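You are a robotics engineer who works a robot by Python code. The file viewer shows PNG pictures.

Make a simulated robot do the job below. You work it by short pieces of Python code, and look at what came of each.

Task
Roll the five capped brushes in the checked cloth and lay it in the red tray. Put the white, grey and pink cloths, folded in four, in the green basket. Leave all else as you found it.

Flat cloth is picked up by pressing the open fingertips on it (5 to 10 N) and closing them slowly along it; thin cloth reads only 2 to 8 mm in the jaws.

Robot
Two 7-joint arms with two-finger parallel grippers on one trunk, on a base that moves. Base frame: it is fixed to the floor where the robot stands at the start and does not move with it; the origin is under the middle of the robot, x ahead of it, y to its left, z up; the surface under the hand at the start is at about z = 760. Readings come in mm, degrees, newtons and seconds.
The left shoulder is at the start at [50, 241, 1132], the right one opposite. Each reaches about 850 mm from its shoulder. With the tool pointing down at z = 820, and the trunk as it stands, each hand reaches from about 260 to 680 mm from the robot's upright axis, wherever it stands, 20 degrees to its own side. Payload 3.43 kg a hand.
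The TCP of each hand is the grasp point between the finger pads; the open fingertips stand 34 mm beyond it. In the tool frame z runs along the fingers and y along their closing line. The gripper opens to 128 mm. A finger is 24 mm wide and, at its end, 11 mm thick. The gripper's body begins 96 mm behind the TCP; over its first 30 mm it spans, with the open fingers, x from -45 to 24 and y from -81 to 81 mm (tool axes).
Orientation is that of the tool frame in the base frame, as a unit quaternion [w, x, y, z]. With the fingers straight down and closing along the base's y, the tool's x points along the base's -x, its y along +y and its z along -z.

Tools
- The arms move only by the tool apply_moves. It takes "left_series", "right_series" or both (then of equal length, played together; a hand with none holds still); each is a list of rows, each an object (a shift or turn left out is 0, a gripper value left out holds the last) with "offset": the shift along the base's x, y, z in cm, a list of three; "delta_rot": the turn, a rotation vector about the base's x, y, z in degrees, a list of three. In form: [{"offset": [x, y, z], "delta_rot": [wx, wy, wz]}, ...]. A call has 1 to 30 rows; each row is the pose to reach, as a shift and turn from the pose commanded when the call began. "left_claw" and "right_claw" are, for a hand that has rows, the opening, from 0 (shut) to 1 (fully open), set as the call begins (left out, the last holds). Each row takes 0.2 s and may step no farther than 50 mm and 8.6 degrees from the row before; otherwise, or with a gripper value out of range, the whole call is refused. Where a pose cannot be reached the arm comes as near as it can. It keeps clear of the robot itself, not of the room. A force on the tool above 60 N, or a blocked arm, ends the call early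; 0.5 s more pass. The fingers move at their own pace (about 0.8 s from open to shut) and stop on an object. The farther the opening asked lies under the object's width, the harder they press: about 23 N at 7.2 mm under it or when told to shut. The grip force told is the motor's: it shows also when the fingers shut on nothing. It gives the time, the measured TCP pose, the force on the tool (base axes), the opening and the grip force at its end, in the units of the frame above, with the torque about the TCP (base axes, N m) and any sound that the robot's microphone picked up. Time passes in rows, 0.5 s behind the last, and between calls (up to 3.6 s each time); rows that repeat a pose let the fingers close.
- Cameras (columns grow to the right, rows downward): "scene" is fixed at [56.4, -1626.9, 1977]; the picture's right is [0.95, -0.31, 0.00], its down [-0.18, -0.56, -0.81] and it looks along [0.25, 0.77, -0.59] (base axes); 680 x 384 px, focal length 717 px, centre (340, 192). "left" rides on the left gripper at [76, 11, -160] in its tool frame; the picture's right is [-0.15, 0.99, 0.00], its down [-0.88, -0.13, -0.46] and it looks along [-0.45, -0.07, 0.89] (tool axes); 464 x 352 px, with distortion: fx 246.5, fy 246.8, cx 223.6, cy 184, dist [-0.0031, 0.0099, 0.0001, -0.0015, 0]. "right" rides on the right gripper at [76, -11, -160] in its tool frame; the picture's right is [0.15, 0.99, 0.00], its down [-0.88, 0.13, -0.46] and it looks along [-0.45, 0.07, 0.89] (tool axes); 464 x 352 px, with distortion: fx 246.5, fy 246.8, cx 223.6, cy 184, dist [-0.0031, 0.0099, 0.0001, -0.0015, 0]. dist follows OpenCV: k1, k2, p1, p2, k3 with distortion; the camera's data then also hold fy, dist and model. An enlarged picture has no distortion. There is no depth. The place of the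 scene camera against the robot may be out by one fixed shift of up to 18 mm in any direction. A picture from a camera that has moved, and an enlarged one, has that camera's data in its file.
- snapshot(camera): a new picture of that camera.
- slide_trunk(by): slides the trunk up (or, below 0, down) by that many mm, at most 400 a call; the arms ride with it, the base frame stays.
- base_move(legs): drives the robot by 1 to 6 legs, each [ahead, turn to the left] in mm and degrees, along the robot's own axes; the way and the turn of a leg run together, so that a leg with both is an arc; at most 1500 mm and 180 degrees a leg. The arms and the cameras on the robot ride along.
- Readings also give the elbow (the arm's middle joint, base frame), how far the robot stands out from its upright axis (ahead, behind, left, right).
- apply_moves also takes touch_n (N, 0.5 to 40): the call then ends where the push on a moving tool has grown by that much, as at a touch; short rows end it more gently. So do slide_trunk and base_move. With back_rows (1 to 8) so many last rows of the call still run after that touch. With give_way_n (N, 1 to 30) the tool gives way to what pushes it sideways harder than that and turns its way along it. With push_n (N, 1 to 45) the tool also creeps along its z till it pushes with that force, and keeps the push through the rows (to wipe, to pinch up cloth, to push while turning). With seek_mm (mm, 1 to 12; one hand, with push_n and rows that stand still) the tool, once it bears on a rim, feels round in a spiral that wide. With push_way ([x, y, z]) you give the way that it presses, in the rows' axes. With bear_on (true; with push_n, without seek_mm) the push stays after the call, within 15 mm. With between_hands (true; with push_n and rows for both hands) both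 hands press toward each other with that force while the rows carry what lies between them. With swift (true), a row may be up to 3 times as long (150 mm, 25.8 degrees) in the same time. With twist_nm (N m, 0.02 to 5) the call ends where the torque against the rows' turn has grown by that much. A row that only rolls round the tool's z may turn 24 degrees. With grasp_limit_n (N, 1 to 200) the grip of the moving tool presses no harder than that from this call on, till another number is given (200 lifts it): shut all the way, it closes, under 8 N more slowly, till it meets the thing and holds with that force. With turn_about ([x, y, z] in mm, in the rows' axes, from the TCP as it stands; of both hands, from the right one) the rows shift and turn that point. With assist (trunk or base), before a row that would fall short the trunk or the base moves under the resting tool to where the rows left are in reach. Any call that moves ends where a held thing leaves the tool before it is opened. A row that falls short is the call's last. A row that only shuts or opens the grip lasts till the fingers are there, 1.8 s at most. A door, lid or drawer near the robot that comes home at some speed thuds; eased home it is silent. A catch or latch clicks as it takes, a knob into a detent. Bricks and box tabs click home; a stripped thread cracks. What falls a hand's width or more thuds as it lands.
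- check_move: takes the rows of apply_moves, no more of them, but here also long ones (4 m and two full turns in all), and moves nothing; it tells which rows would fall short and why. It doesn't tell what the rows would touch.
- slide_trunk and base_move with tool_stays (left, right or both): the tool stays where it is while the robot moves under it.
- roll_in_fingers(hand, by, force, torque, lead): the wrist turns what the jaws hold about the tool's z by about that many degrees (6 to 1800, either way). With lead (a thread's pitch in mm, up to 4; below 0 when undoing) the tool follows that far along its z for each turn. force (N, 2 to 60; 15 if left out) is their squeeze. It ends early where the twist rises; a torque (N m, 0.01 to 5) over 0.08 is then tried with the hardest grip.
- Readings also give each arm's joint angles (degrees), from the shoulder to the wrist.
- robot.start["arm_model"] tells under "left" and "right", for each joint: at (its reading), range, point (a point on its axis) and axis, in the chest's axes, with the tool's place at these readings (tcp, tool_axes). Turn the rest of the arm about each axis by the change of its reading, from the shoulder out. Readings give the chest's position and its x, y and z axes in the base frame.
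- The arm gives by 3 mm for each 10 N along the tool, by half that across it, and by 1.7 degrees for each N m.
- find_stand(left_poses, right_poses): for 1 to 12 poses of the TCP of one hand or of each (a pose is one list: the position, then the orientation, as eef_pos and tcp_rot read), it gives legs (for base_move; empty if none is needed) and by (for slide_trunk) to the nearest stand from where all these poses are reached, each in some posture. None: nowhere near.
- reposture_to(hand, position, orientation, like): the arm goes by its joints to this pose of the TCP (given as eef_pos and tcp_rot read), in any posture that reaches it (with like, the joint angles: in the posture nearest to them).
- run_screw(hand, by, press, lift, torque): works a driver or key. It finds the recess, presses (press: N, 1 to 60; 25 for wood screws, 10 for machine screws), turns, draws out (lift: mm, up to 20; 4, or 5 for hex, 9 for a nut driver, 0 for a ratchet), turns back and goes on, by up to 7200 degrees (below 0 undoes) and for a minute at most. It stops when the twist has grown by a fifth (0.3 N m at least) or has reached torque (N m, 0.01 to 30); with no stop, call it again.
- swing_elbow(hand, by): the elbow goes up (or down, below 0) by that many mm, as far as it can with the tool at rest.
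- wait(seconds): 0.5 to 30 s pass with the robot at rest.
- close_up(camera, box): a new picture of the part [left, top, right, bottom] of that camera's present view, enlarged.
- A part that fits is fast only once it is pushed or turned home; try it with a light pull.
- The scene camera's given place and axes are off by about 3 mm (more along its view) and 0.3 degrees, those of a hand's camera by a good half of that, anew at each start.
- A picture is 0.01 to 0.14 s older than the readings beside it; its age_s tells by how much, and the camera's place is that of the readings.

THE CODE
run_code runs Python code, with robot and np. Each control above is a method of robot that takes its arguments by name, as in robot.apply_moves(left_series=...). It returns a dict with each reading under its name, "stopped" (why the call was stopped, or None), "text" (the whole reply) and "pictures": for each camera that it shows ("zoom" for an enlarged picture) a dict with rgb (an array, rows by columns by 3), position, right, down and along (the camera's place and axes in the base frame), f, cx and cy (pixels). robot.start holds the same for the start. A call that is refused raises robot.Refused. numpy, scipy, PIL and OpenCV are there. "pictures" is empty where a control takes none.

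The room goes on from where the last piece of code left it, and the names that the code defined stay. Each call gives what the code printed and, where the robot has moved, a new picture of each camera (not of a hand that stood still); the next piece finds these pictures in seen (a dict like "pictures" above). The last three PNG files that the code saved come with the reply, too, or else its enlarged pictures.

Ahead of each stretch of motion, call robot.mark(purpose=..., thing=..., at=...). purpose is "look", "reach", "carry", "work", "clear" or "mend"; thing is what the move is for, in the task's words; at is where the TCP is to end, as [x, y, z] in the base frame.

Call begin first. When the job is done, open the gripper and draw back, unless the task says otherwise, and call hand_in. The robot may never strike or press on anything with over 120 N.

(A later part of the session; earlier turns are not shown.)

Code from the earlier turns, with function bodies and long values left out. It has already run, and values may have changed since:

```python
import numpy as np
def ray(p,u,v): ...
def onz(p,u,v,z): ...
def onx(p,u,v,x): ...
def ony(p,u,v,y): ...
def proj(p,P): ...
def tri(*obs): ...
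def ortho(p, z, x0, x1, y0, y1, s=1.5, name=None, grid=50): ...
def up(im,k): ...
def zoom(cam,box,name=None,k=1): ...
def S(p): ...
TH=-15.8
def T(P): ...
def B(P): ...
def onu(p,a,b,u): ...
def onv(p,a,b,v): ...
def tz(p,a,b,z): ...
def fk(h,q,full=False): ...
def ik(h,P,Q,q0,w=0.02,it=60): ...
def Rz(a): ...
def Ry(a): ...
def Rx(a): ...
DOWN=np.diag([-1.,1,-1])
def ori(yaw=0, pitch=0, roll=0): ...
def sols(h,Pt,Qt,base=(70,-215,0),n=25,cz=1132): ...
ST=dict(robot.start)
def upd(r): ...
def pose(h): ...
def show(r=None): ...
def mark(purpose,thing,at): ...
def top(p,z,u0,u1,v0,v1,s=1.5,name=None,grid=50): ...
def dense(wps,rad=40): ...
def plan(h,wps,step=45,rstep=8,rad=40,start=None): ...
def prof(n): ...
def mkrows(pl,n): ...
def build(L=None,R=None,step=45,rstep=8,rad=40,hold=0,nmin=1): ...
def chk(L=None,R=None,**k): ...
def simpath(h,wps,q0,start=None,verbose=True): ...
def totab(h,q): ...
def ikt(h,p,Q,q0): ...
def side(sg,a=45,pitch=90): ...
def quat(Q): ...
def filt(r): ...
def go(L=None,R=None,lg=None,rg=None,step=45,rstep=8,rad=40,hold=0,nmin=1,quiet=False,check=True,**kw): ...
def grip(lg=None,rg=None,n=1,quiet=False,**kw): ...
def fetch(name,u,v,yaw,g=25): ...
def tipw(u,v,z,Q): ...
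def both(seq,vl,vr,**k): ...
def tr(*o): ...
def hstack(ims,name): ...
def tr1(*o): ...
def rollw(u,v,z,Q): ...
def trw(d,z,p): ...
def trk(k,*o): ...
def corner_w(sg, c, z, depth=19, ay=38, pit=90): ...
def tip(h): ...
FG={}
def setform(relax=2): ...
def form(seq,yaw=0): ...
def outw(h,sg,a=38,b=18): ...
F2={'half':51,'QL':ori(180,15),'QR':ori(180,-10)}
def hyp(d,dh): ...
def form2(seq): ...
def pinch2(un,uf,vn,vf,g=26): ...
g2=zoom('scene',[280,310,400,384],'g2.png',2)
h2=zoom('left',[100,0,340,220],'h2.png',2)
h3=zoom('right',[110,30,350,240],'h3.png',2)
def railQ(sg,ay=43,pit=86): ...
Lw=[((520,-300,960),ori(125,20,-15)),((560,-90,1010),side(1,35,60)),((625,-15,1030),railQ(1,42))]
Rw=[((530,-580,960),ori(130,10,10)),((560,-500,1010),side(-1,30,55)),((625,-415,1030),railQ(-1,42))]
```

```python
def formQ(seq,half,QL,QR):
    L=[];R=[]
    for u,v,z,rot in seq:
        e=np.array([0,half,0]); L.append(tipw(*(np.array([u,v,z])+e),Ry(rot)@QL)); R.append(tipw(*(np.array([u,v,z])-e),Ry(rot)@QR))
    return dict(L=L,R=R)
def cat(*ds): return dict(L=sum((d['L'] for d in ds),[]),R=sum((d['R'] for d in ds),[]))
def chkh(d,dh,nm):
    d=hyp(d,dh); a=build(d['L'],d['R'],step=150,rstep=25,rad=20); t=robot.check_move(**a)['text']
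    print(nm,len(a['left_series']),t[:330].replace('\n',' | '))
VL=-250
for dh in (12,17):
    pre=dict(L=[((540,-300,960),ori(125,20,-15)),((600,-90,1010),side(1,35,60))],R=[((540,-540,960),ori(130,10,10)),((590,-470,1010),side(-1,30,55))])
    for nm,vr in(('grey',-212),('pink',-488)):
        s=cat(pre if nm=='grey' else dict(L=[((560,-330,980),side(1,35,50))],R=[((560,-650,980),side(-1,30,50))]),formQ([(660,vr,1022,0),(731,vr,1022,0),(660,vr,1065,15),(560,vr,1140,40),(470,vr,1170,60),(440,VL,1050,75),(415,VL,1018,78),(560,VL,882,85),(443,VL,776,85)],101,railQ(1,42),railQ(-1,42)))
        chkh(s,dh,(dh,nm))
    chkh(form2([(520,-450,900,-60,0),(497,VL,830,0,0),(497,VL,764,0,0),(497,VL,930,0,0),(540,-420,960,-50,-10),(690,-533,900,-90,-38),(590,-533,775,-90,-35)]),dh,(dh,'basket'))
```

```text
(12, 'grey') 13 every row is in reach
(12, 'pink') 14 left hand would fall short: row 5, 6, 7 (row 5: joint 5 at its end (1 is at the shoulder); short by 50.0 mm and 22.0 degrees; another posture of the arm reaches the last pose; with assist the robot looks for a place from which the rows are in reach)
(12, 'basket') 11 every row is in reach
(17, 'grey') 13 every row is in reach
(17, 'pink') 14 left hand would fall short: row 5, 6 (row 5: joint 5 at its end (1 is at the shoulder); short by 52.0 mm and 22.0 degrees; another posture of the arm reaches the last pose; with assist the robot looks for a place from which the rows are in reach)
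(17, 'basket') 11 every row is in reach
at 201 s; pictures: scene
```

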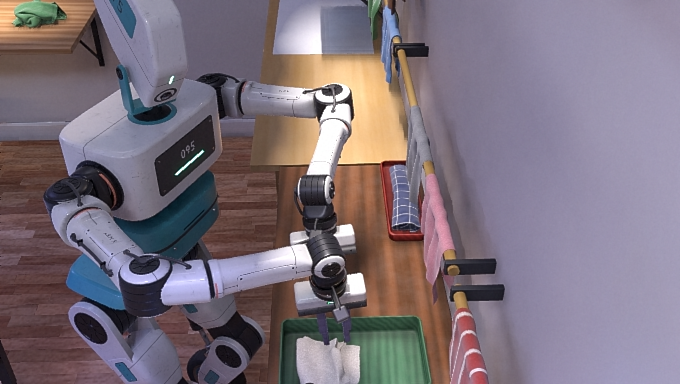

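```python
mark('reach','grey cloth',(640,-30,1030))
r=upd(robot.base_move(legs=[[0,12]])); print(ST['robot x, y, heading']); show(r)
Lw=[((570,-280,960),ori(135,20,-15)),((600,-100,1010),side(1,35,60)),((640,-30,1028),railQ(1,42))]
Rw=[((570,-500,960),ori(140,10,10)),((590,-460,1010),side(-1,30,55)),((640,-400,1028),railQ(-1,42))]
go(L=Lw,R=Rw,lg=36,rg=36,rad=70)
h2=zoom('left',[100,0,400,220],'h2.png',3)
h3=zoom('right',[60,0,360,220],'h3.png',3)
```

```text
[37.2, -224.5, -31.5]
t 202.0 stopped: None
left [ 568.2 -375.7  912.1] z [0.16, -0.22, -0.96] x [0.26, -0.93, 0.26] gap 30.0 grip 0.2 F [0.4 0.8 0.4] q [96, 12, -96, 87, -94, 73, 19]
right [ 596.1 -473.9  913.5] z [0.03, 0.19, -0.98] x [0.3, -0.94, -0.17] gap 30.0 grip 0.1 F [-0.5  0.8  0. ] q [94, 28, -94, 73, -77, 82, 101]
t 206.6 stopped: None
left [ 639.5  -29.6 1027.3] z [0.74, -0.67, -0.06] x [0.05, -0.04, 1.0] gap 35.7 grip 0.0 F [ 1.3 -2.8  1.2] q [130, 109, -143, 130, -165, 1, 57]
right [ 640.  -400.  1028.3] z [0.74, 0.67, -0.07] x [0.05, 0.04, 1.0] gap 36.1 grip 0.2 F [ 1.8  5.1 -0.6] q [58, 48, -64, 103, -68, 12, -42]
at 207 s; pictures: scene, right, left, h2.png, h3.png
```

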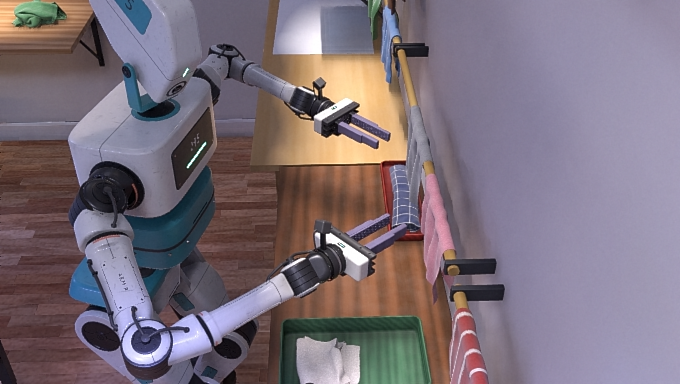

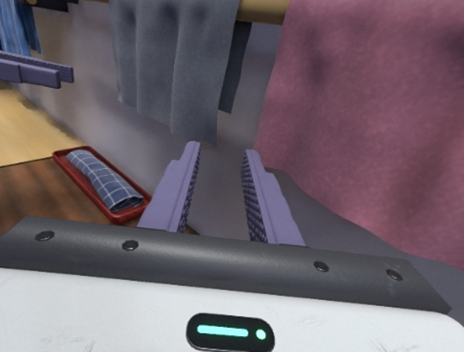

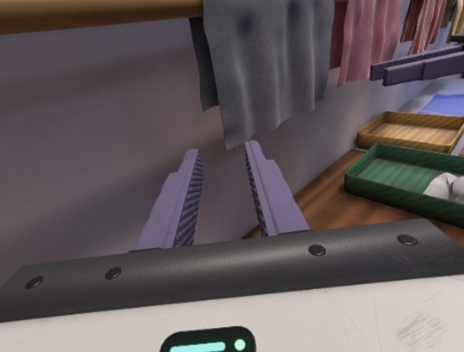

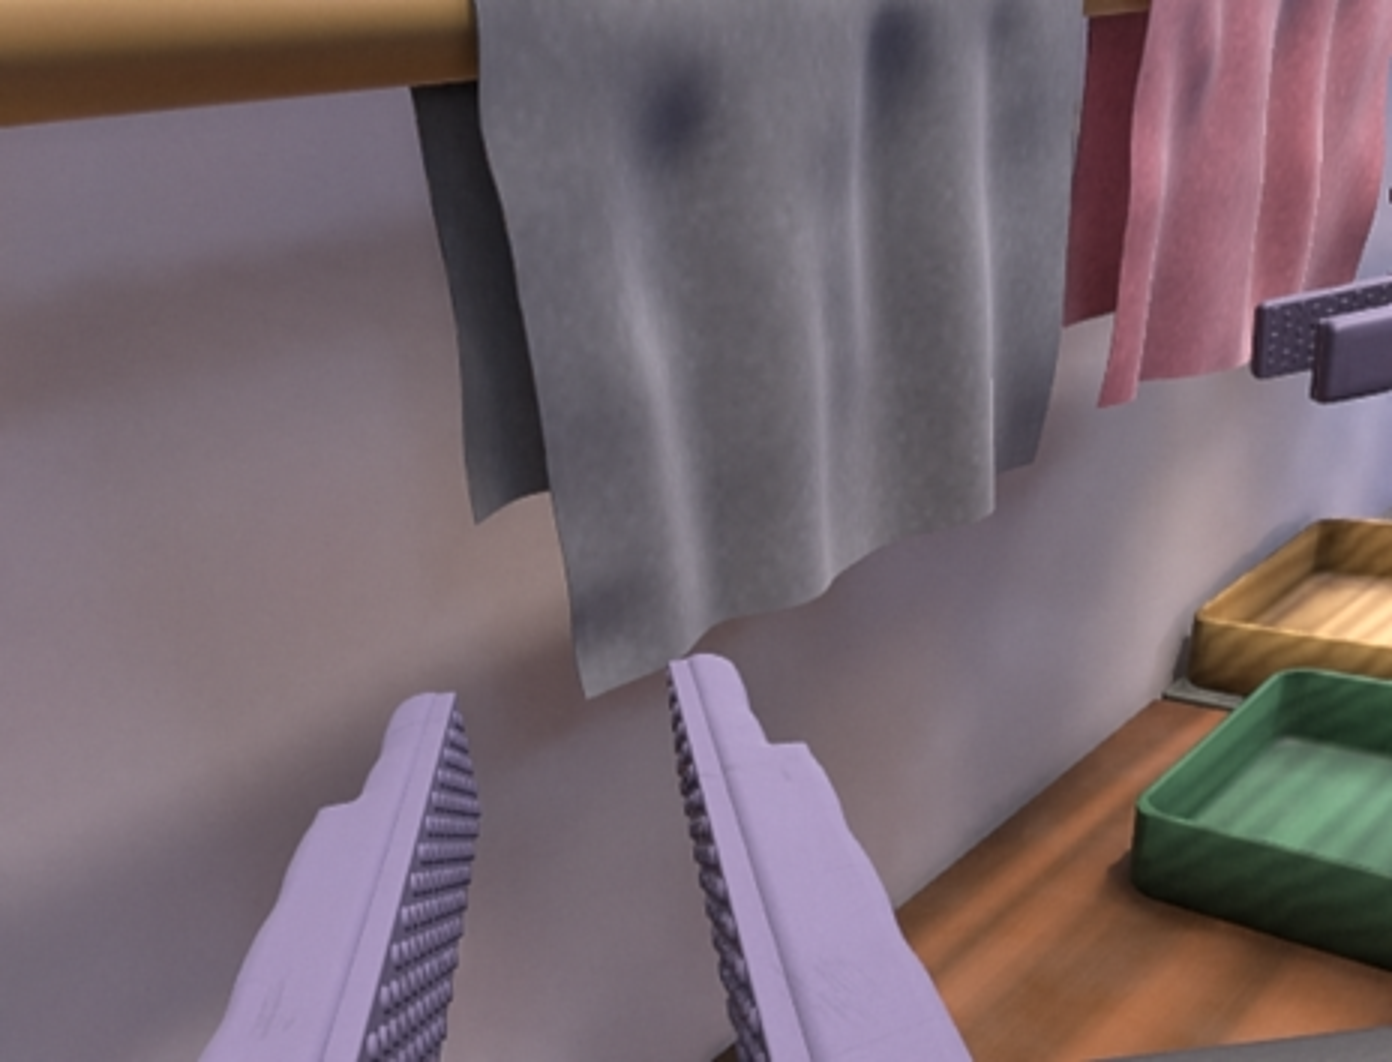

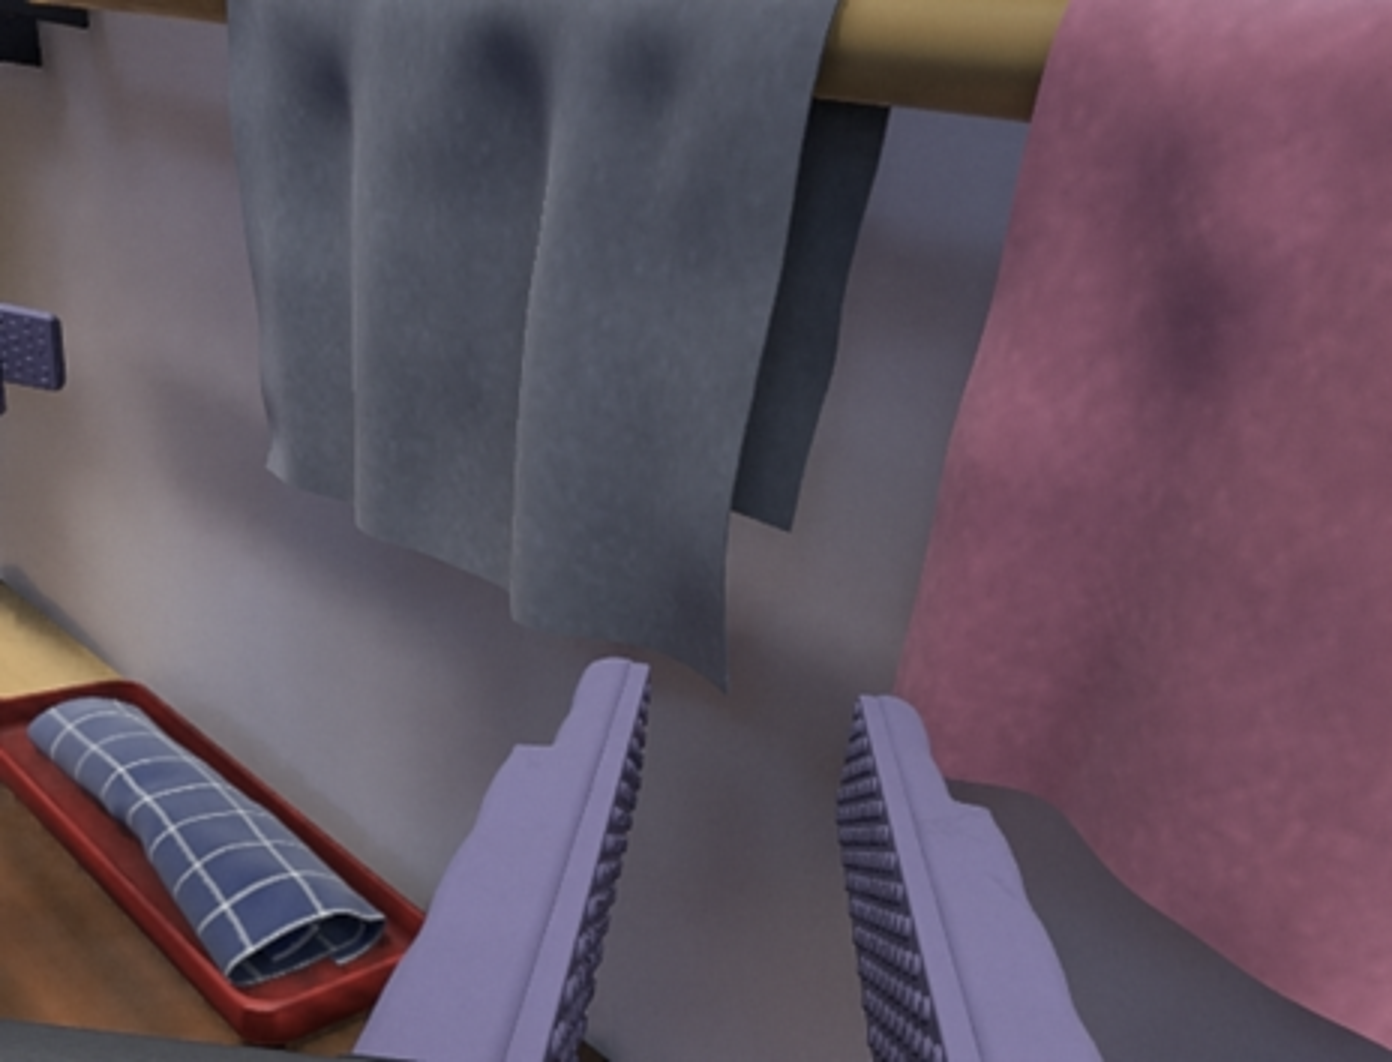

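```python
cL=trk(3,(h2,586,698),(h3,265,467)); cR=trk(3,(h2,1033,460),(h3,726,693)); print(cL,cR)
print('back',onu(h2,476/3,523/3,738),onu(h3,791/3,531/3,738),'pink L',trk(3,(h2,1098,407),(h3,880,770)),onu(h2,1098/3,407/3,712))
Lw=corner_w(1,cL[0],cL[0][2]+11,ay=42,pit=86); Rw=corner_w(-1,cR[0],cR[0][2]+11,ay=42,pit=86)
vr=(cL[0][1]+cR[0][1])/2
s=cat(dict(L=Lw,R=Rw),formQ([(660,vr,1065,15),(560,vr,1140,40),(470,vr,1170,60),(440,VL,1050,75),(415,VL,1018,78),(560,VL,882,85),(443,VL,776,85)],101,railQ(1,42),railQ(-1,42)))
chk(**s)
```

```text
(array([ 715.6,  -99.2, 1003.9]), [0.7, 0.7]) (array([ 720.5, -319.7, 1004.5]), [0.7, 0.7])
back [ 738.   -92.6 1046.9] [ 738.  -317.7 1042.3] pink L (array([ 721. , -369.2, 1008.2]), [3.9, 3.9]) [ 712.  -346.1 1017. ]
rows 22
left hand would fall short: row 1, 2, 3, 13, 14 (row 1: joint 3, 5 at its end (1 is at the shoulder); short by 16.0 mm and 0.0 degrees; another posture of the arm reaches the last pose; with assist the robot looks for a place from which the rows are in reach)
at 207 s; pictures: scene
```

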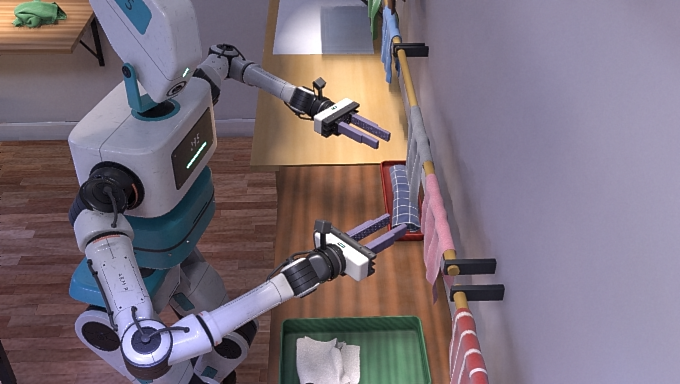

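```python
x,y,hd=ST['robot x, y, heading']; o=T((x,y,0)); BASE=(o[0],o[1],hd-TH); print(BASE,ST['left_elbow'])
qg,e1_,e2_,el=ikt('left',Lw[0][0],Lw[0][1],[55,55,-55,115,-100,20,0]); print(qg,e1_,el)
q0=np.array(ST['left_joint angles'])
for t in np.linspace(0,1,6):
    p,Q,pts=totab('left',q0*(1-t)+qg*t); print(p+34*Q[:,2],np.round(Q[:,2],2).tolist(),pts[3])
for dz in (0,):
  for ay,pit in((42,78),(36,80),(48,80)):
    print(ay,pit); chk(L=corner_w(1,cL[0],cL[0][2]+11,ay=ay,pit=pit),step=25,rad=20)
```

```text
(np.float64(96.94865284460239), np.float64(-205.9853361567681), -15.7) [311.0, 243.0, 1066.0]
[ -13.3   46.5   18.   126.7 -105.8   29.1  -18.4] 0.027011167313675272 [  20.4  470.4 -207.4]
[ 666.7  -58.1 1025. ] [0.74, -0.67, -0.07] [ 236.5  314.4 1065.9]
[ 682.4  -82.1 1040. ] [0.71, -0.68, -0.18] [ 281.6  314.8 1124.7]
[ 672.6 -164.3 1048. ] [0.61, -0.77, -0.2] [ 343.   293.2 1122.8]
[ 654.3 -223.8 1059.6] [0.53, -0.84, -0.14] [ 373.6  267.  1063.4]
[ 665.7 -200.7 1062.5] [0.57, -0.82, -0.06] [341.4 249.  981.8]
[ 688.9  -75.2 1017.4] [0.74, -0.67, -0.07] [243.9 241.3 927.3]
42 78
rows 5
left hand would fall short: row 3, 4, 5 (row 3: joint 3, 5 at its end (1 is at the shoulder); short by 9.0 mm and 0.0 degrees; another posture of the arm reaches the last pose; with assist the robot looks for a place from which the rows are in reach)
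36 80
rows 5
left hand would fall short: row 2, 3, 4, 5 (row 2: joint 3, 5 at its end (1 is at the shoulder); short by 22.0 mm and 5.0 degrees; another posture of the arm reaches the last pose; with assist the robot looks for a place from which the rows are in reach)
48 80
rows 5
every row is in reach
at 207 s; pictures: scene
```

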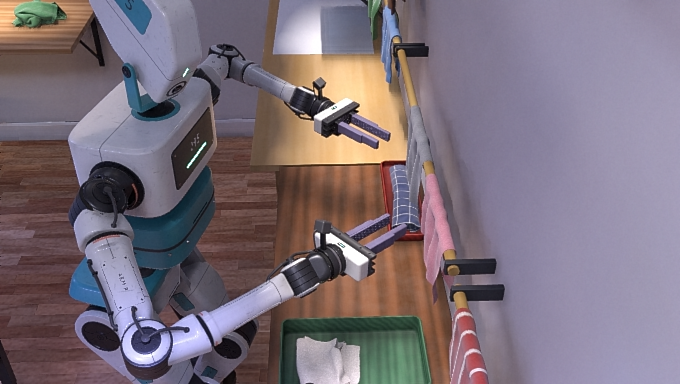

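```python
Lw=corner_w(1,cL[0],cL[0][2]+12,ay=48,pit=80); Rw=corner_w(-1,cR[0],cR[0][2]+11,ay=42,pit=86)
for sq in ([(660,vr,1065,15),(560,vr,1140,40),(470,vr-15,1170,65),(445,VL,1050,80),(425,VL,1018,82),(565,VL,882,83),(448,VL,776,83)],):
    s=cat(dict(L=Lw,R=Rw),formQ(sq,99,Lw[-1][1],Rw[-1][1])); chk(**s)
```

```text
rows 23
every row is in reach
at 207 s; pictures: scene
```

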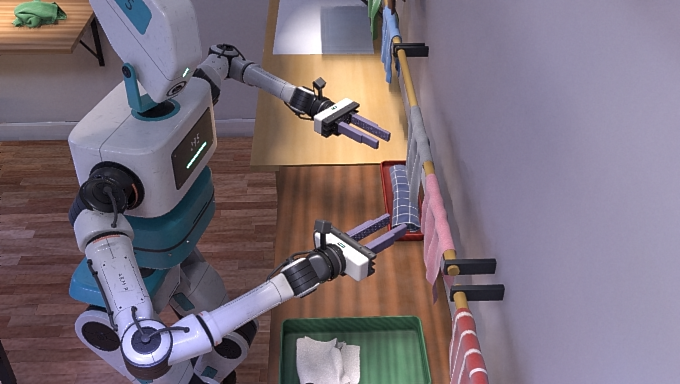

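```python
mark('reach','grey cloth',Lw[-1][0])
go(L=Lw,R=Rw,step=25,rad=20)
h2=zoom('left',[140,70,320,220],'h2.png',1)
h3=zoom('right',[130,70,310,220],'h3.png',1)
```

```text
t 209.3 stopped: None
left [ 705.8  -88.5 1019.1] z [0.66, -0.73, -0.18] x [0.11, -0.13, 0.98] gap 35.7 grip 0.0 F [ 1.8 -2.   0.7] q [69, 83, -81, 117, -163, 2, 65]
right [ 708.7 -329.3 1016.3] z [0.74, 0.67, -0.07] x [0.05, 0.05, 1.0] gap 36.1 grip 0.2 F [1.8 5.2 1.5] q [68, 32, -75, 88, -75, 7, -34]
at 209 s; pictures: scene, right, left, h2.png, h3.png
```

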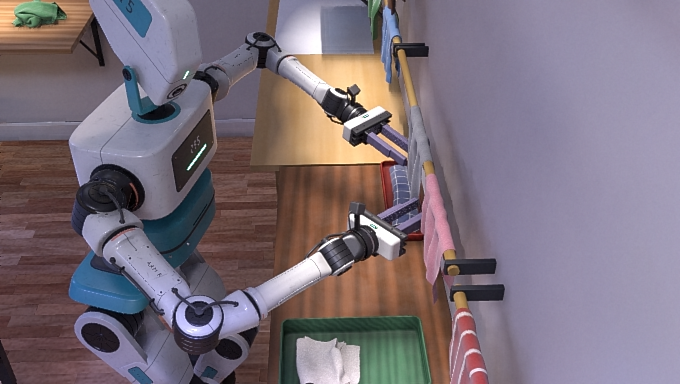

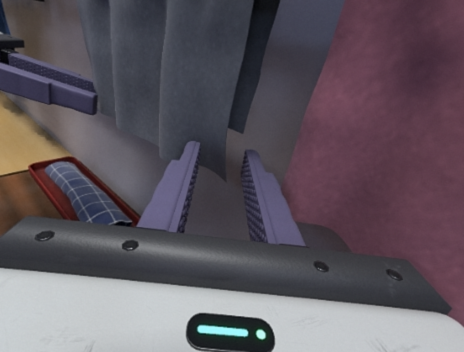

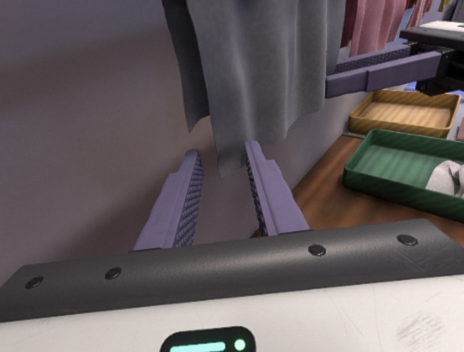

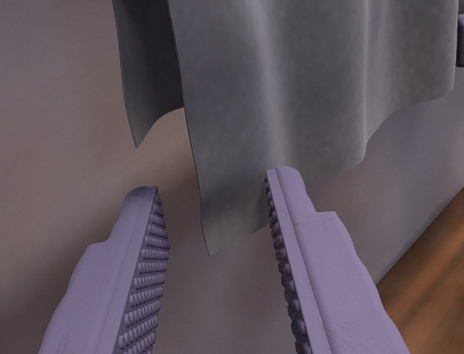

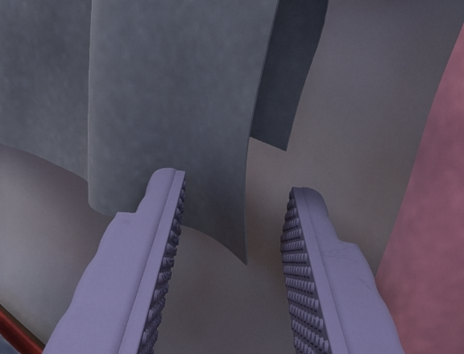

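```python
grip(lg=0,rg=0,n=3)
setform(); FG['half']=101; vc=FG['c'][1]
if min(ST['left_finger_gap'],ST['right_finger_gap'])>1.0:
    mark('carry','grey cloth',(435,VL+123,1068))
    go(**form([(660,vc,1065,15),(560,vc,1140,40),(465,vc-15,1170,65),(440,VL,1042,80)]),step=35,rad=50)
h2=zoom('left',[80,50,380,220],'h2.png',2)
h3=zoom('right',[80,50,380,220],'h3.png',2)
g2=zoom('scene',[270,130,340,310],'g2.png',2)
```

```text
t 210.5 stopped: None
left [ 705.8  -88.5 1019.2] z [0.66, -0.73, -0.18] x [0.12, -0.13, 0.98] gap 1.9 grip 23.4 F [ 1.5 -1.7  1.4] q [73, 83, -85, 117, -161, 2, 64]
right [ 708.8 -329.4 1016.4] z [0.74, 0.67, -0.07] x [0.05, 0.05, 1.0] gap 1.9 grip 22.9 F [1.6 5.2 1.5] q [68, 32, -75, 88, -75, 7, -34]
94.71626360142159 [ 731.1 -209.9 1013.6]
t 214.7 stopped: None
left [ 442.7 -124.1 1064.8] z [-0.06, -0.73, -0.68] x [0.99, -0.14, 0.05] gap 1.9 grip 23.6 F [-0.  -0.6  0.8] q [132, 86, -110, 135, -49, 62, 54]
right [ 438.6 -374.3 1066.5] z [0.06, 0.66, -0.75] x [0.99, 0.05, 0.13] gap 1.9 grip 23.0 F [ 1.4  1.4 -0.3] q [138, 46, -128, 112, -23, 55, 16]
at 216 s; pictures: scene, right, left, h2.png, h3.png, g2.png
```

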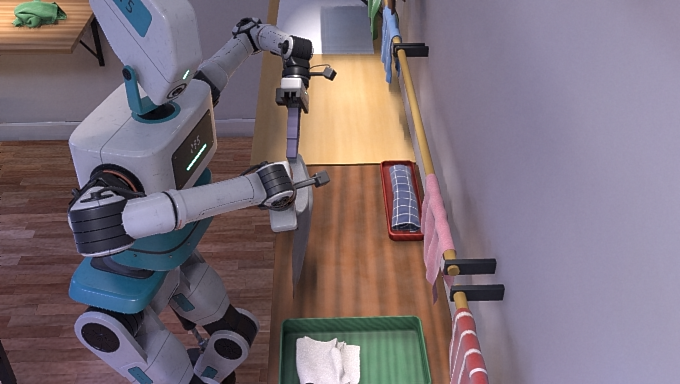

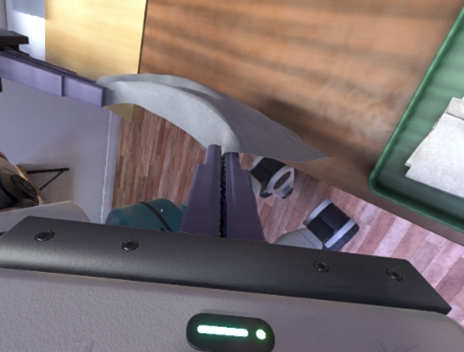

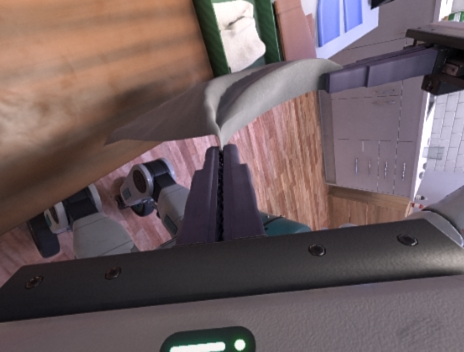

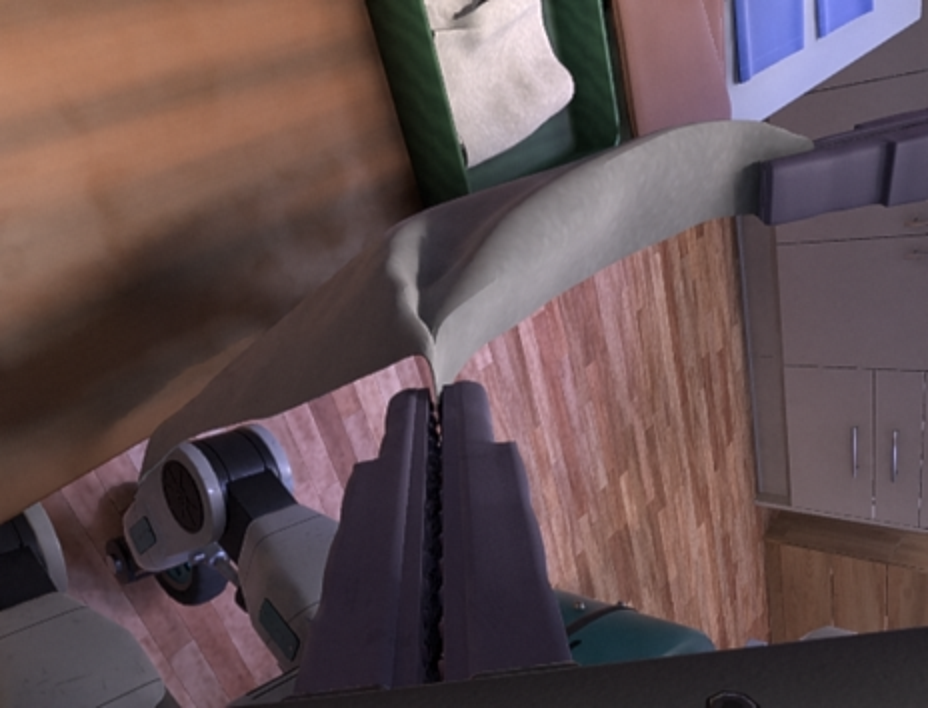

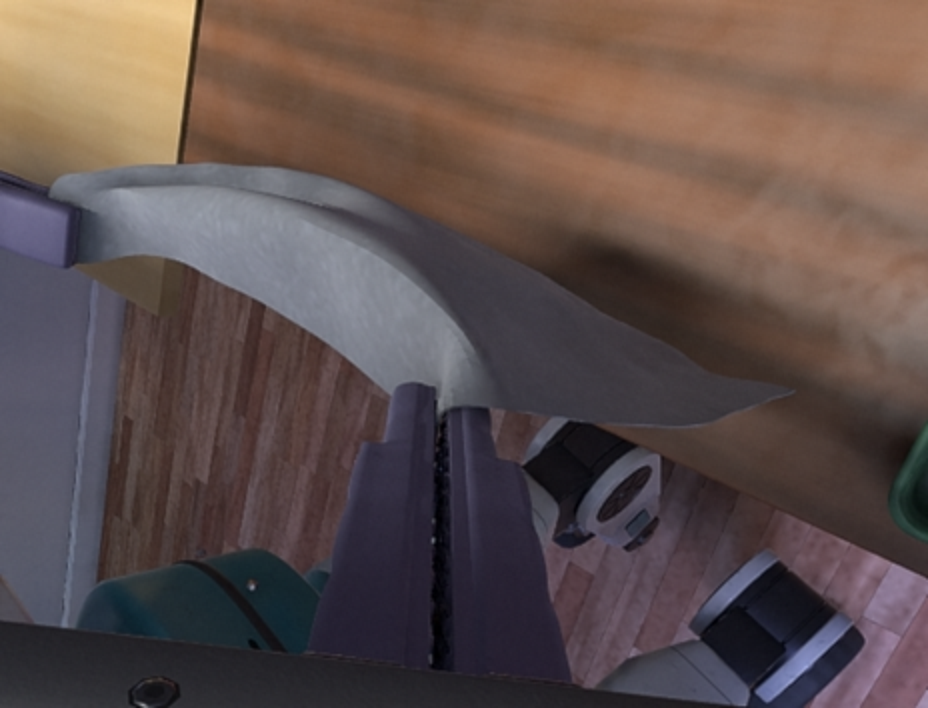

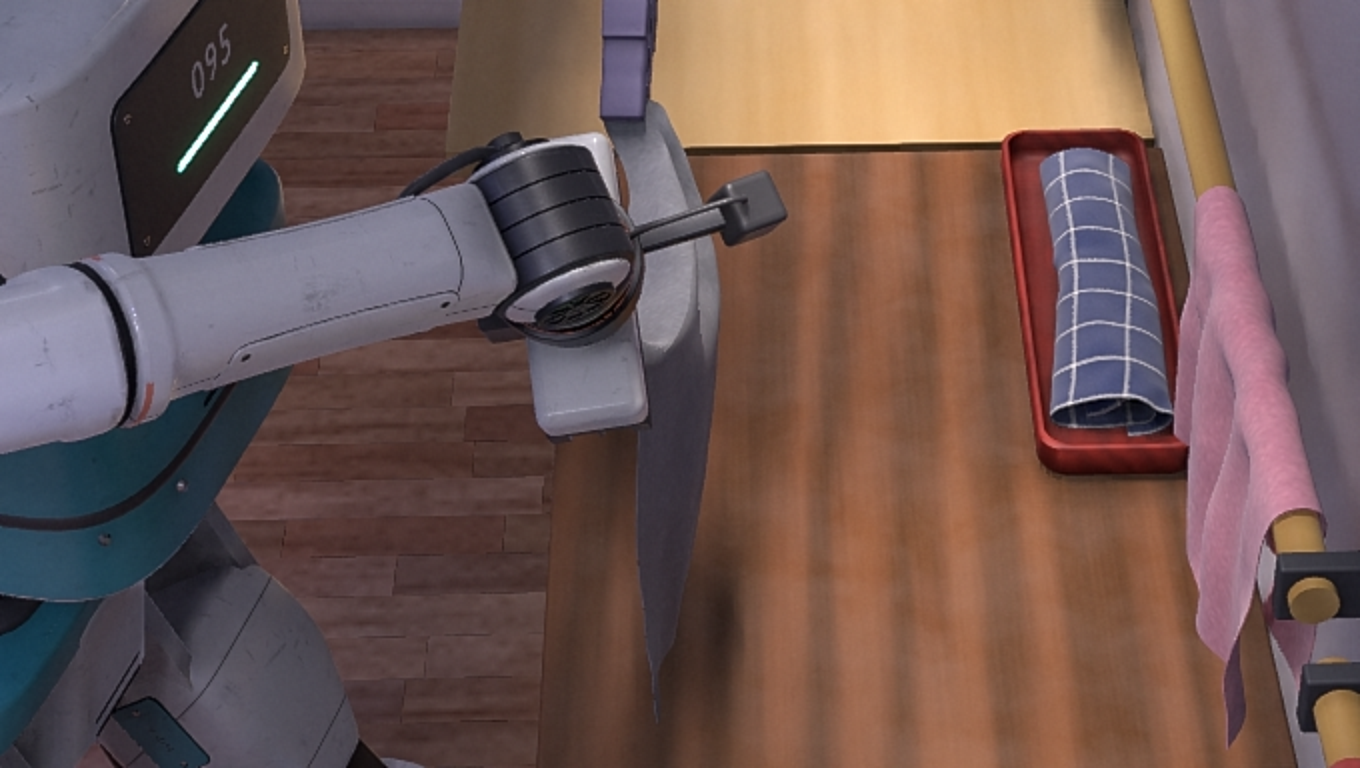

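```python
print(tr((S(g2),657,725),(h3,796,392)),tz(h2,138/2,480/2,803),tip('left'),tip('right'))
FG['half']=104
mark('work','grey cloth',(565,VL+127,905))
go(**form([(420,VL,1016,82),(442,VL,995,82),(487,VL,972,83),(570,VL,882,83)]),step=22,rad=15)
g2=zoom('scene',[270,215,400,325],'g2.png',2)
h2=zoom('left',[60,20,400,240],'h2.png',2)
h3=zoom('right',[60,20,400,240],'h3.png',2)
```

```text
(array([ 453.3, -374.5,  803. ]), [1.1, 1.1]) [ 386.7 -144.6  803. ] [ 440.6 -149.  1041.7] [ 440.6 -351.8 1041.1]
t 218.5 stopped: None
left [ 572.9 -121.2  905.4] z [-0.09, -0.73, -0.68] x [0.99, -0.13, 0.0] gap 1.9 grip 22.9 F [-0.7  0.6  0.7] q [108, 70, -124, 107, -42, 46, 18]
right [ 568.9 -376.4  907.5] z [0.03, 0.68, -0.74] x [1.0, 0.04, 0.07] gap 1.9 grip 22.8 F [ 0.4  1.6 -1.3] q [104, 29, -122, 80, -26, 54, 1]
at 219 s; pictures: scene, right, left, g2.png, h2.png, h3.png
```

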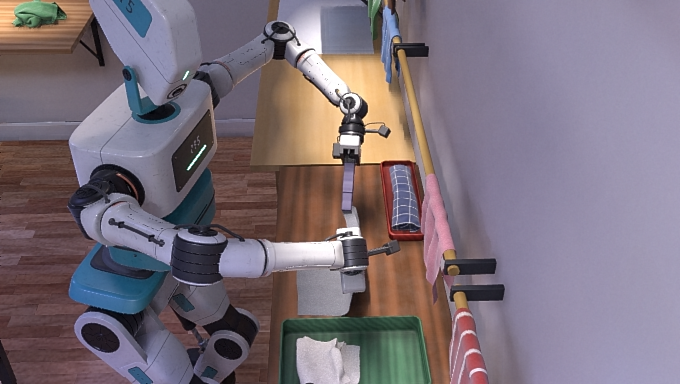

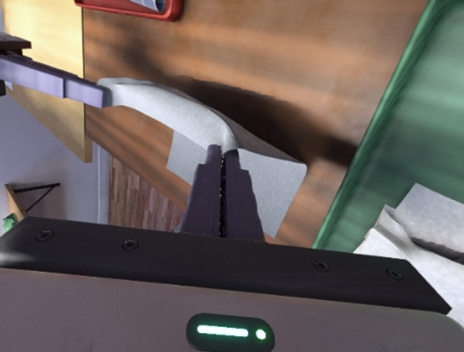

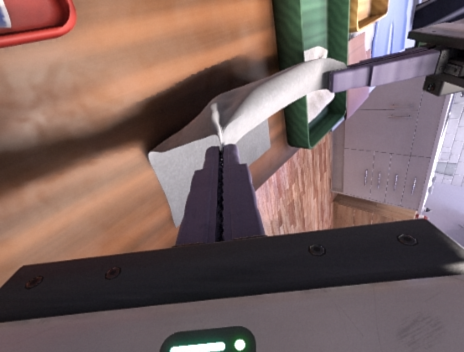

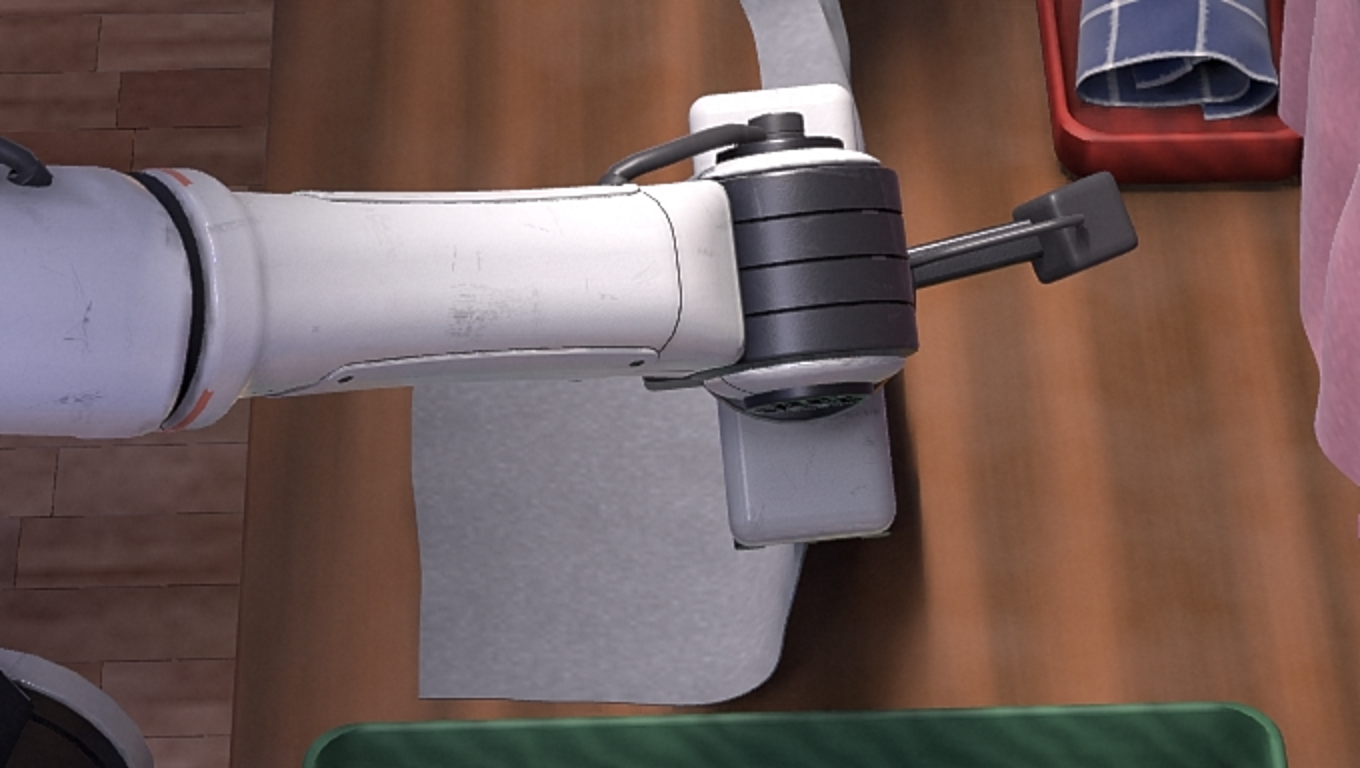

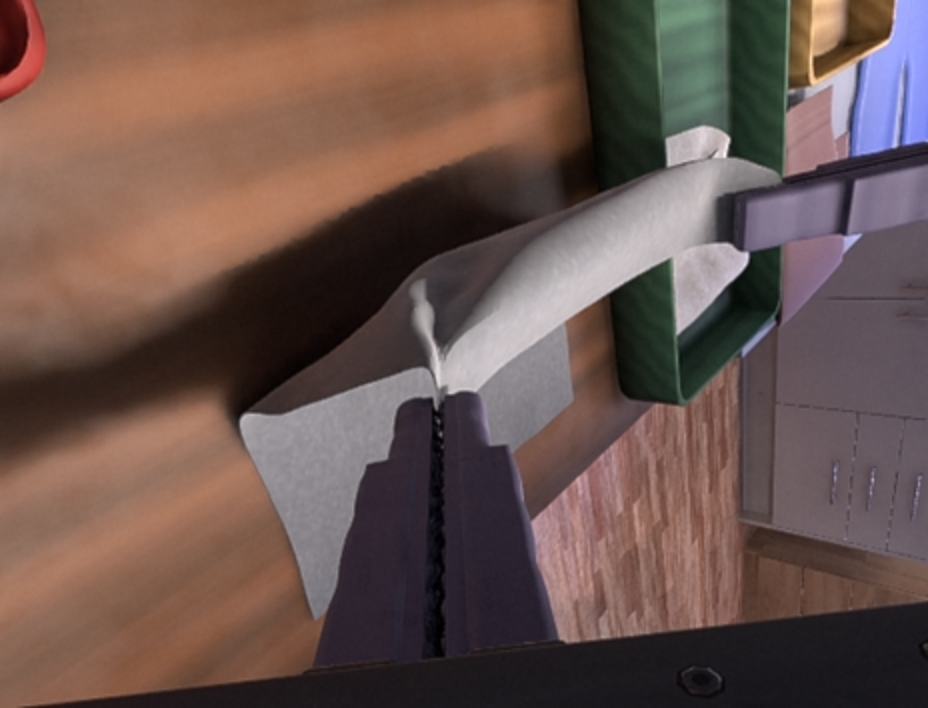

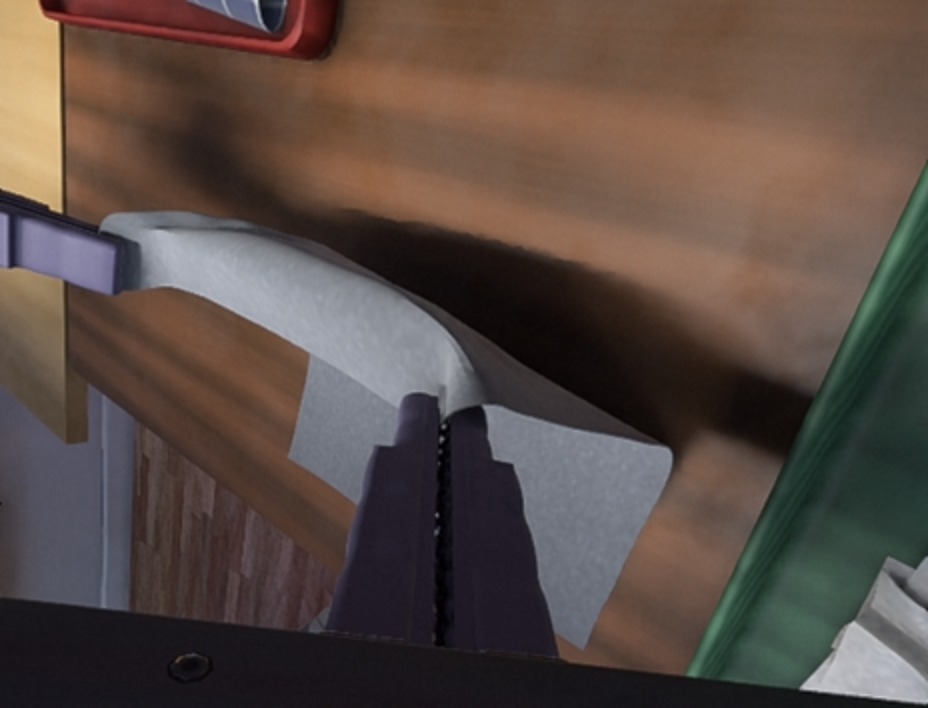

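```python
print(FG,F2)
print(tz(S(g2),419/2,697/2,761),tz(h3,584/2,648/2,761),tz(h2,573/2,402/2,761))
print(tz(h2,315/2,619/2,761),tz(h3,288/2,455/2,761))
print(tip('left'),tip('right'))
```

```text
{'half': 104, 'QL': array([[ 0.1, -0.7,  0.7],
       [-0.1, -0.7, -0.7],
       [ 1. ,  0. , -0.2]]), 'QR': array([[ 0.1,  0.7,  0.7],
       [ 0. , -0.7,  0.7],
       [ 1. , -0. , -0.1]]), 'c': array([ 731.1, -209.9, 1013.6])} {'half': np.float64(43.67740468233927), 'QL': array([[ 1. , -0. ,  0.3],
       [-0. , -1. ,  0. ],
       [ 0.3, -0. , -1. ]]), 'QR': array([[ 1. , -0. , -0.2],
       [-0. , -1. ,  0. ],
       [-0.2,  0. , -1. ]])}
[ 446.2 -380.4  761. ] [ 449.4 -374.7  761. ] [ 450.5 -375.7  761. ]
[ 448.6 -133.9  761. ] [ 446.1 -128.4  761. ]
[ 569.8 -145.9  882.2] [ 569.8 -353.4  882.5]
at 219 s; pictures: none, as the robot has not moved
```

```python
g=zoom('scene',[340,100,680,292],'a.png')
zoom('left',[0,0,464,352],'b.png'); zoom('right',[0,0,464,352],'c.png'); show()
```

```text
left [ 572.9 -121.2  905.4] z [-0.09, -0.73, -0.68] x [0.99, -0.13, 0.0] gap 1.9 grip 22.9 F [-0.7  0.6  0.7] q [108, 70, -124, 107, -42, 46, 18]
right [ 568.9 -376.4  907.5] z [0.03, 0.68, -0.74] x [1.0, 0.04, 0.07] gap 1.9 grip 22.8 F [ 0.4  1.6 -1.3] q [104, 29, -122, 80, -26, 54, 1]
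at 219 s; pictures: a.png, b.png, c.png
```

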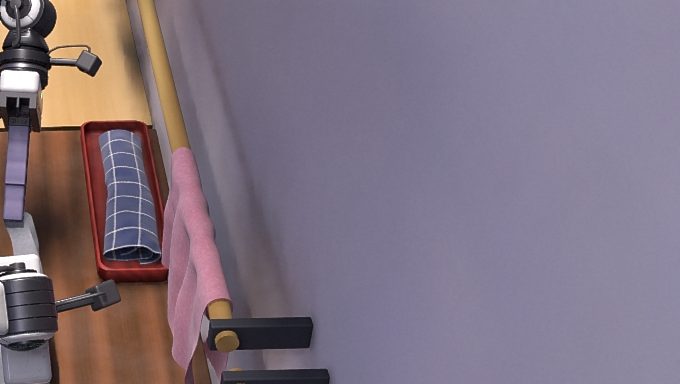

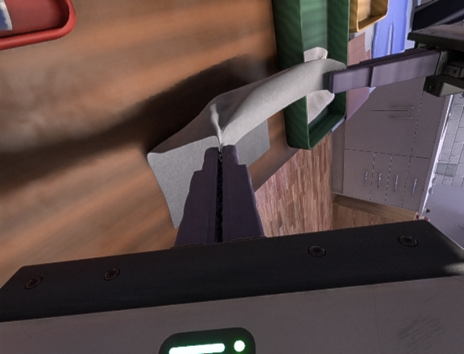

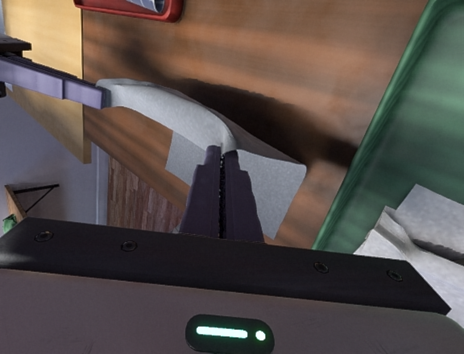

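```python
ue=448;vc=-253
mark('work','grey cloth: fold in half',(ue+11,vc,800))
r=go(**form([(ue+90,vc,850,83),(ue+36,vc,802,83),(ue+11,vc,776,83)]),step=22,rad=25)
g=zoom('scene',[230,170,400,300],'a.png')
```

```text
t 221.0 stopped: None
left [ 462.2 -124.3  798.7] z [-0.1, -0.73, -0.67] x [0.99, -0.13, 0.0] gap 1.9 grip 22.8 F [ 0.7 -0.7  2.4] q [91, 76, -128, 123, -58, 26, 18]
right [ 458.5 -380.1  801.5] z [0.02, 0.67, -0.74] x [1.0, 0.04, 0.06] gap 1.9 grip 23.1 F [2.3 1.  1.5] q [98, 40, -130, 102, -37, 35, 0]
at 221 s; pictures: scene, right, left, a.png
```

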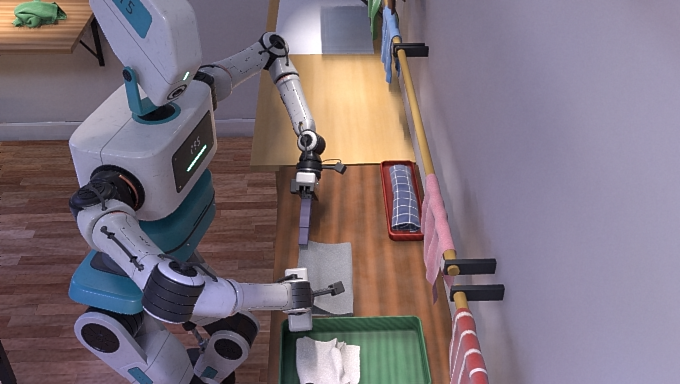

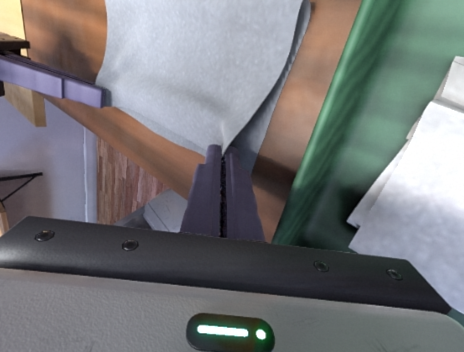

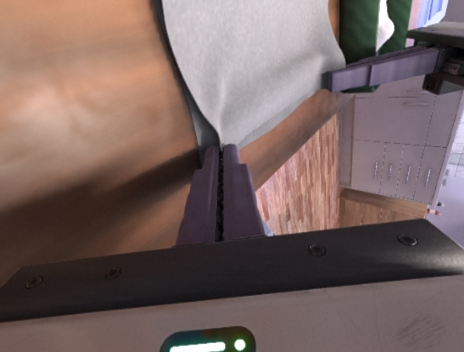

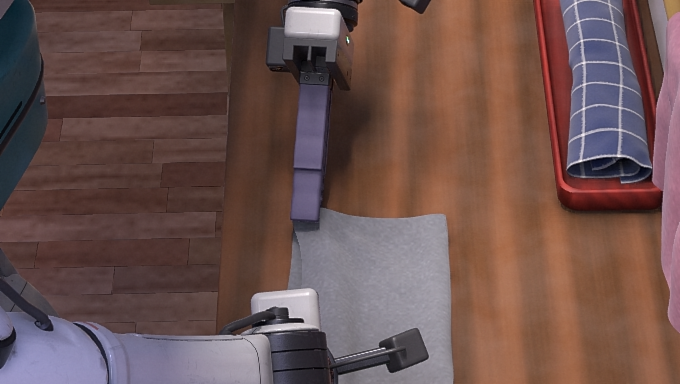

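```python
for px,z in[((444,214),763),((451,300),763),((289,280),768),((293,235),768),((325,210),766)]:
    print(px,tz(S(g),*px,z))
h2=zoom('left',[120,60,370,250],'b.png',2); h3=zoom('right',[80,60,330,250],'c.png',2)
```

```text
(444, 214) [ 580.7 -126.7  763. ]
(451, 300) [ 581.4 -238.9  763. ]
(289, 280) [ 444.7 -214.6  768. ]
(293, 235) [ 447.4 -156.3  768. ]
(325, 210) [ 475.3 -121.1  766. ]
at 221 s; pictures: b.png, c.png
```

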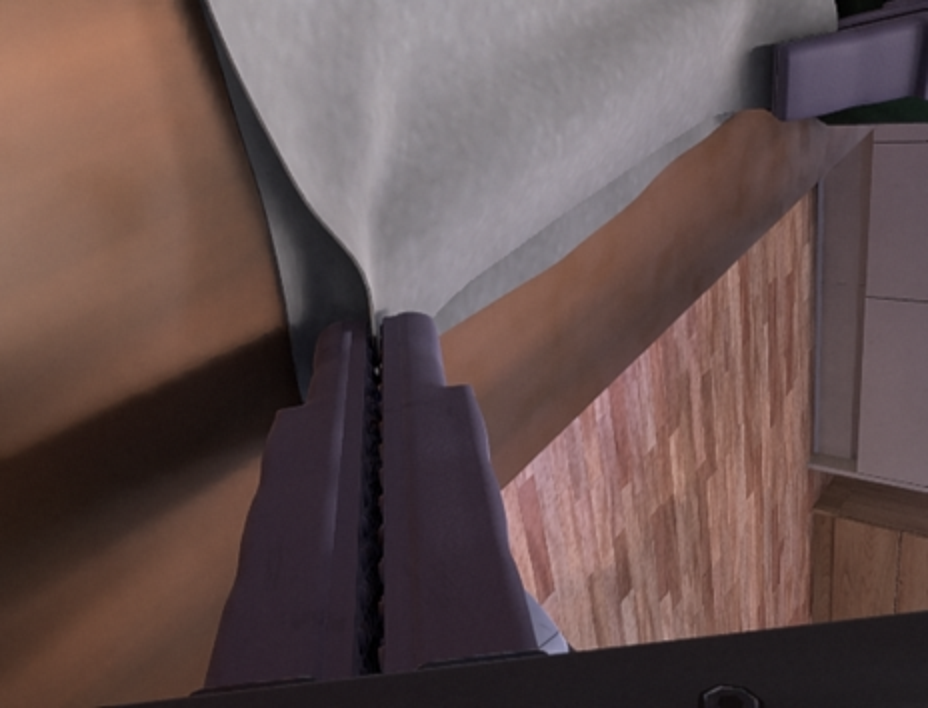

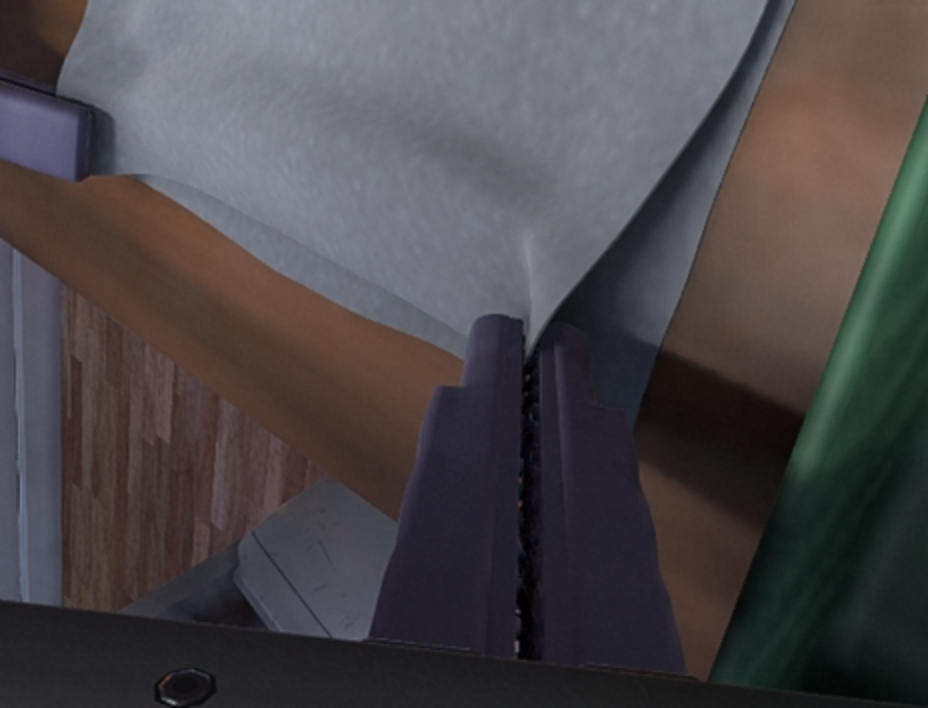

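```python
F2['QL']=ori(180,15); F2['QR']=ori(180,-10)
mark('clear','grey cloth',(459,-110,820))
grip(lg=13,rg=13,n=1,quiet=True)
go(L=[outw('left',1)],R=[outw('right',-1,26,26)],step=22)
g=zoom('scene',[260,220,400,335],'a.png',2)
```

```text
t 222.6 stopped: None
left [462.7 -86.3 817.4] z [-0.1, -0.73, -0.67] x [0.99, -0.13, 0.0] gap 12.9 grip 0.0 F [ 0.5 -0.5  0.8] q [92, 85, -125, 124, -56, 35, 13]
right [ 458.8 -405.5  827.8] z [0.01, 0.67, -0.74] x [1.0, 0.05, 0.06] gap 12.9 grip 0.1 F [ 1.1  3.7 -0.8] q [100, 45, -128, 103, -38, 41, 0]
at 223 s; pictures: scene, right, left, a.png
```

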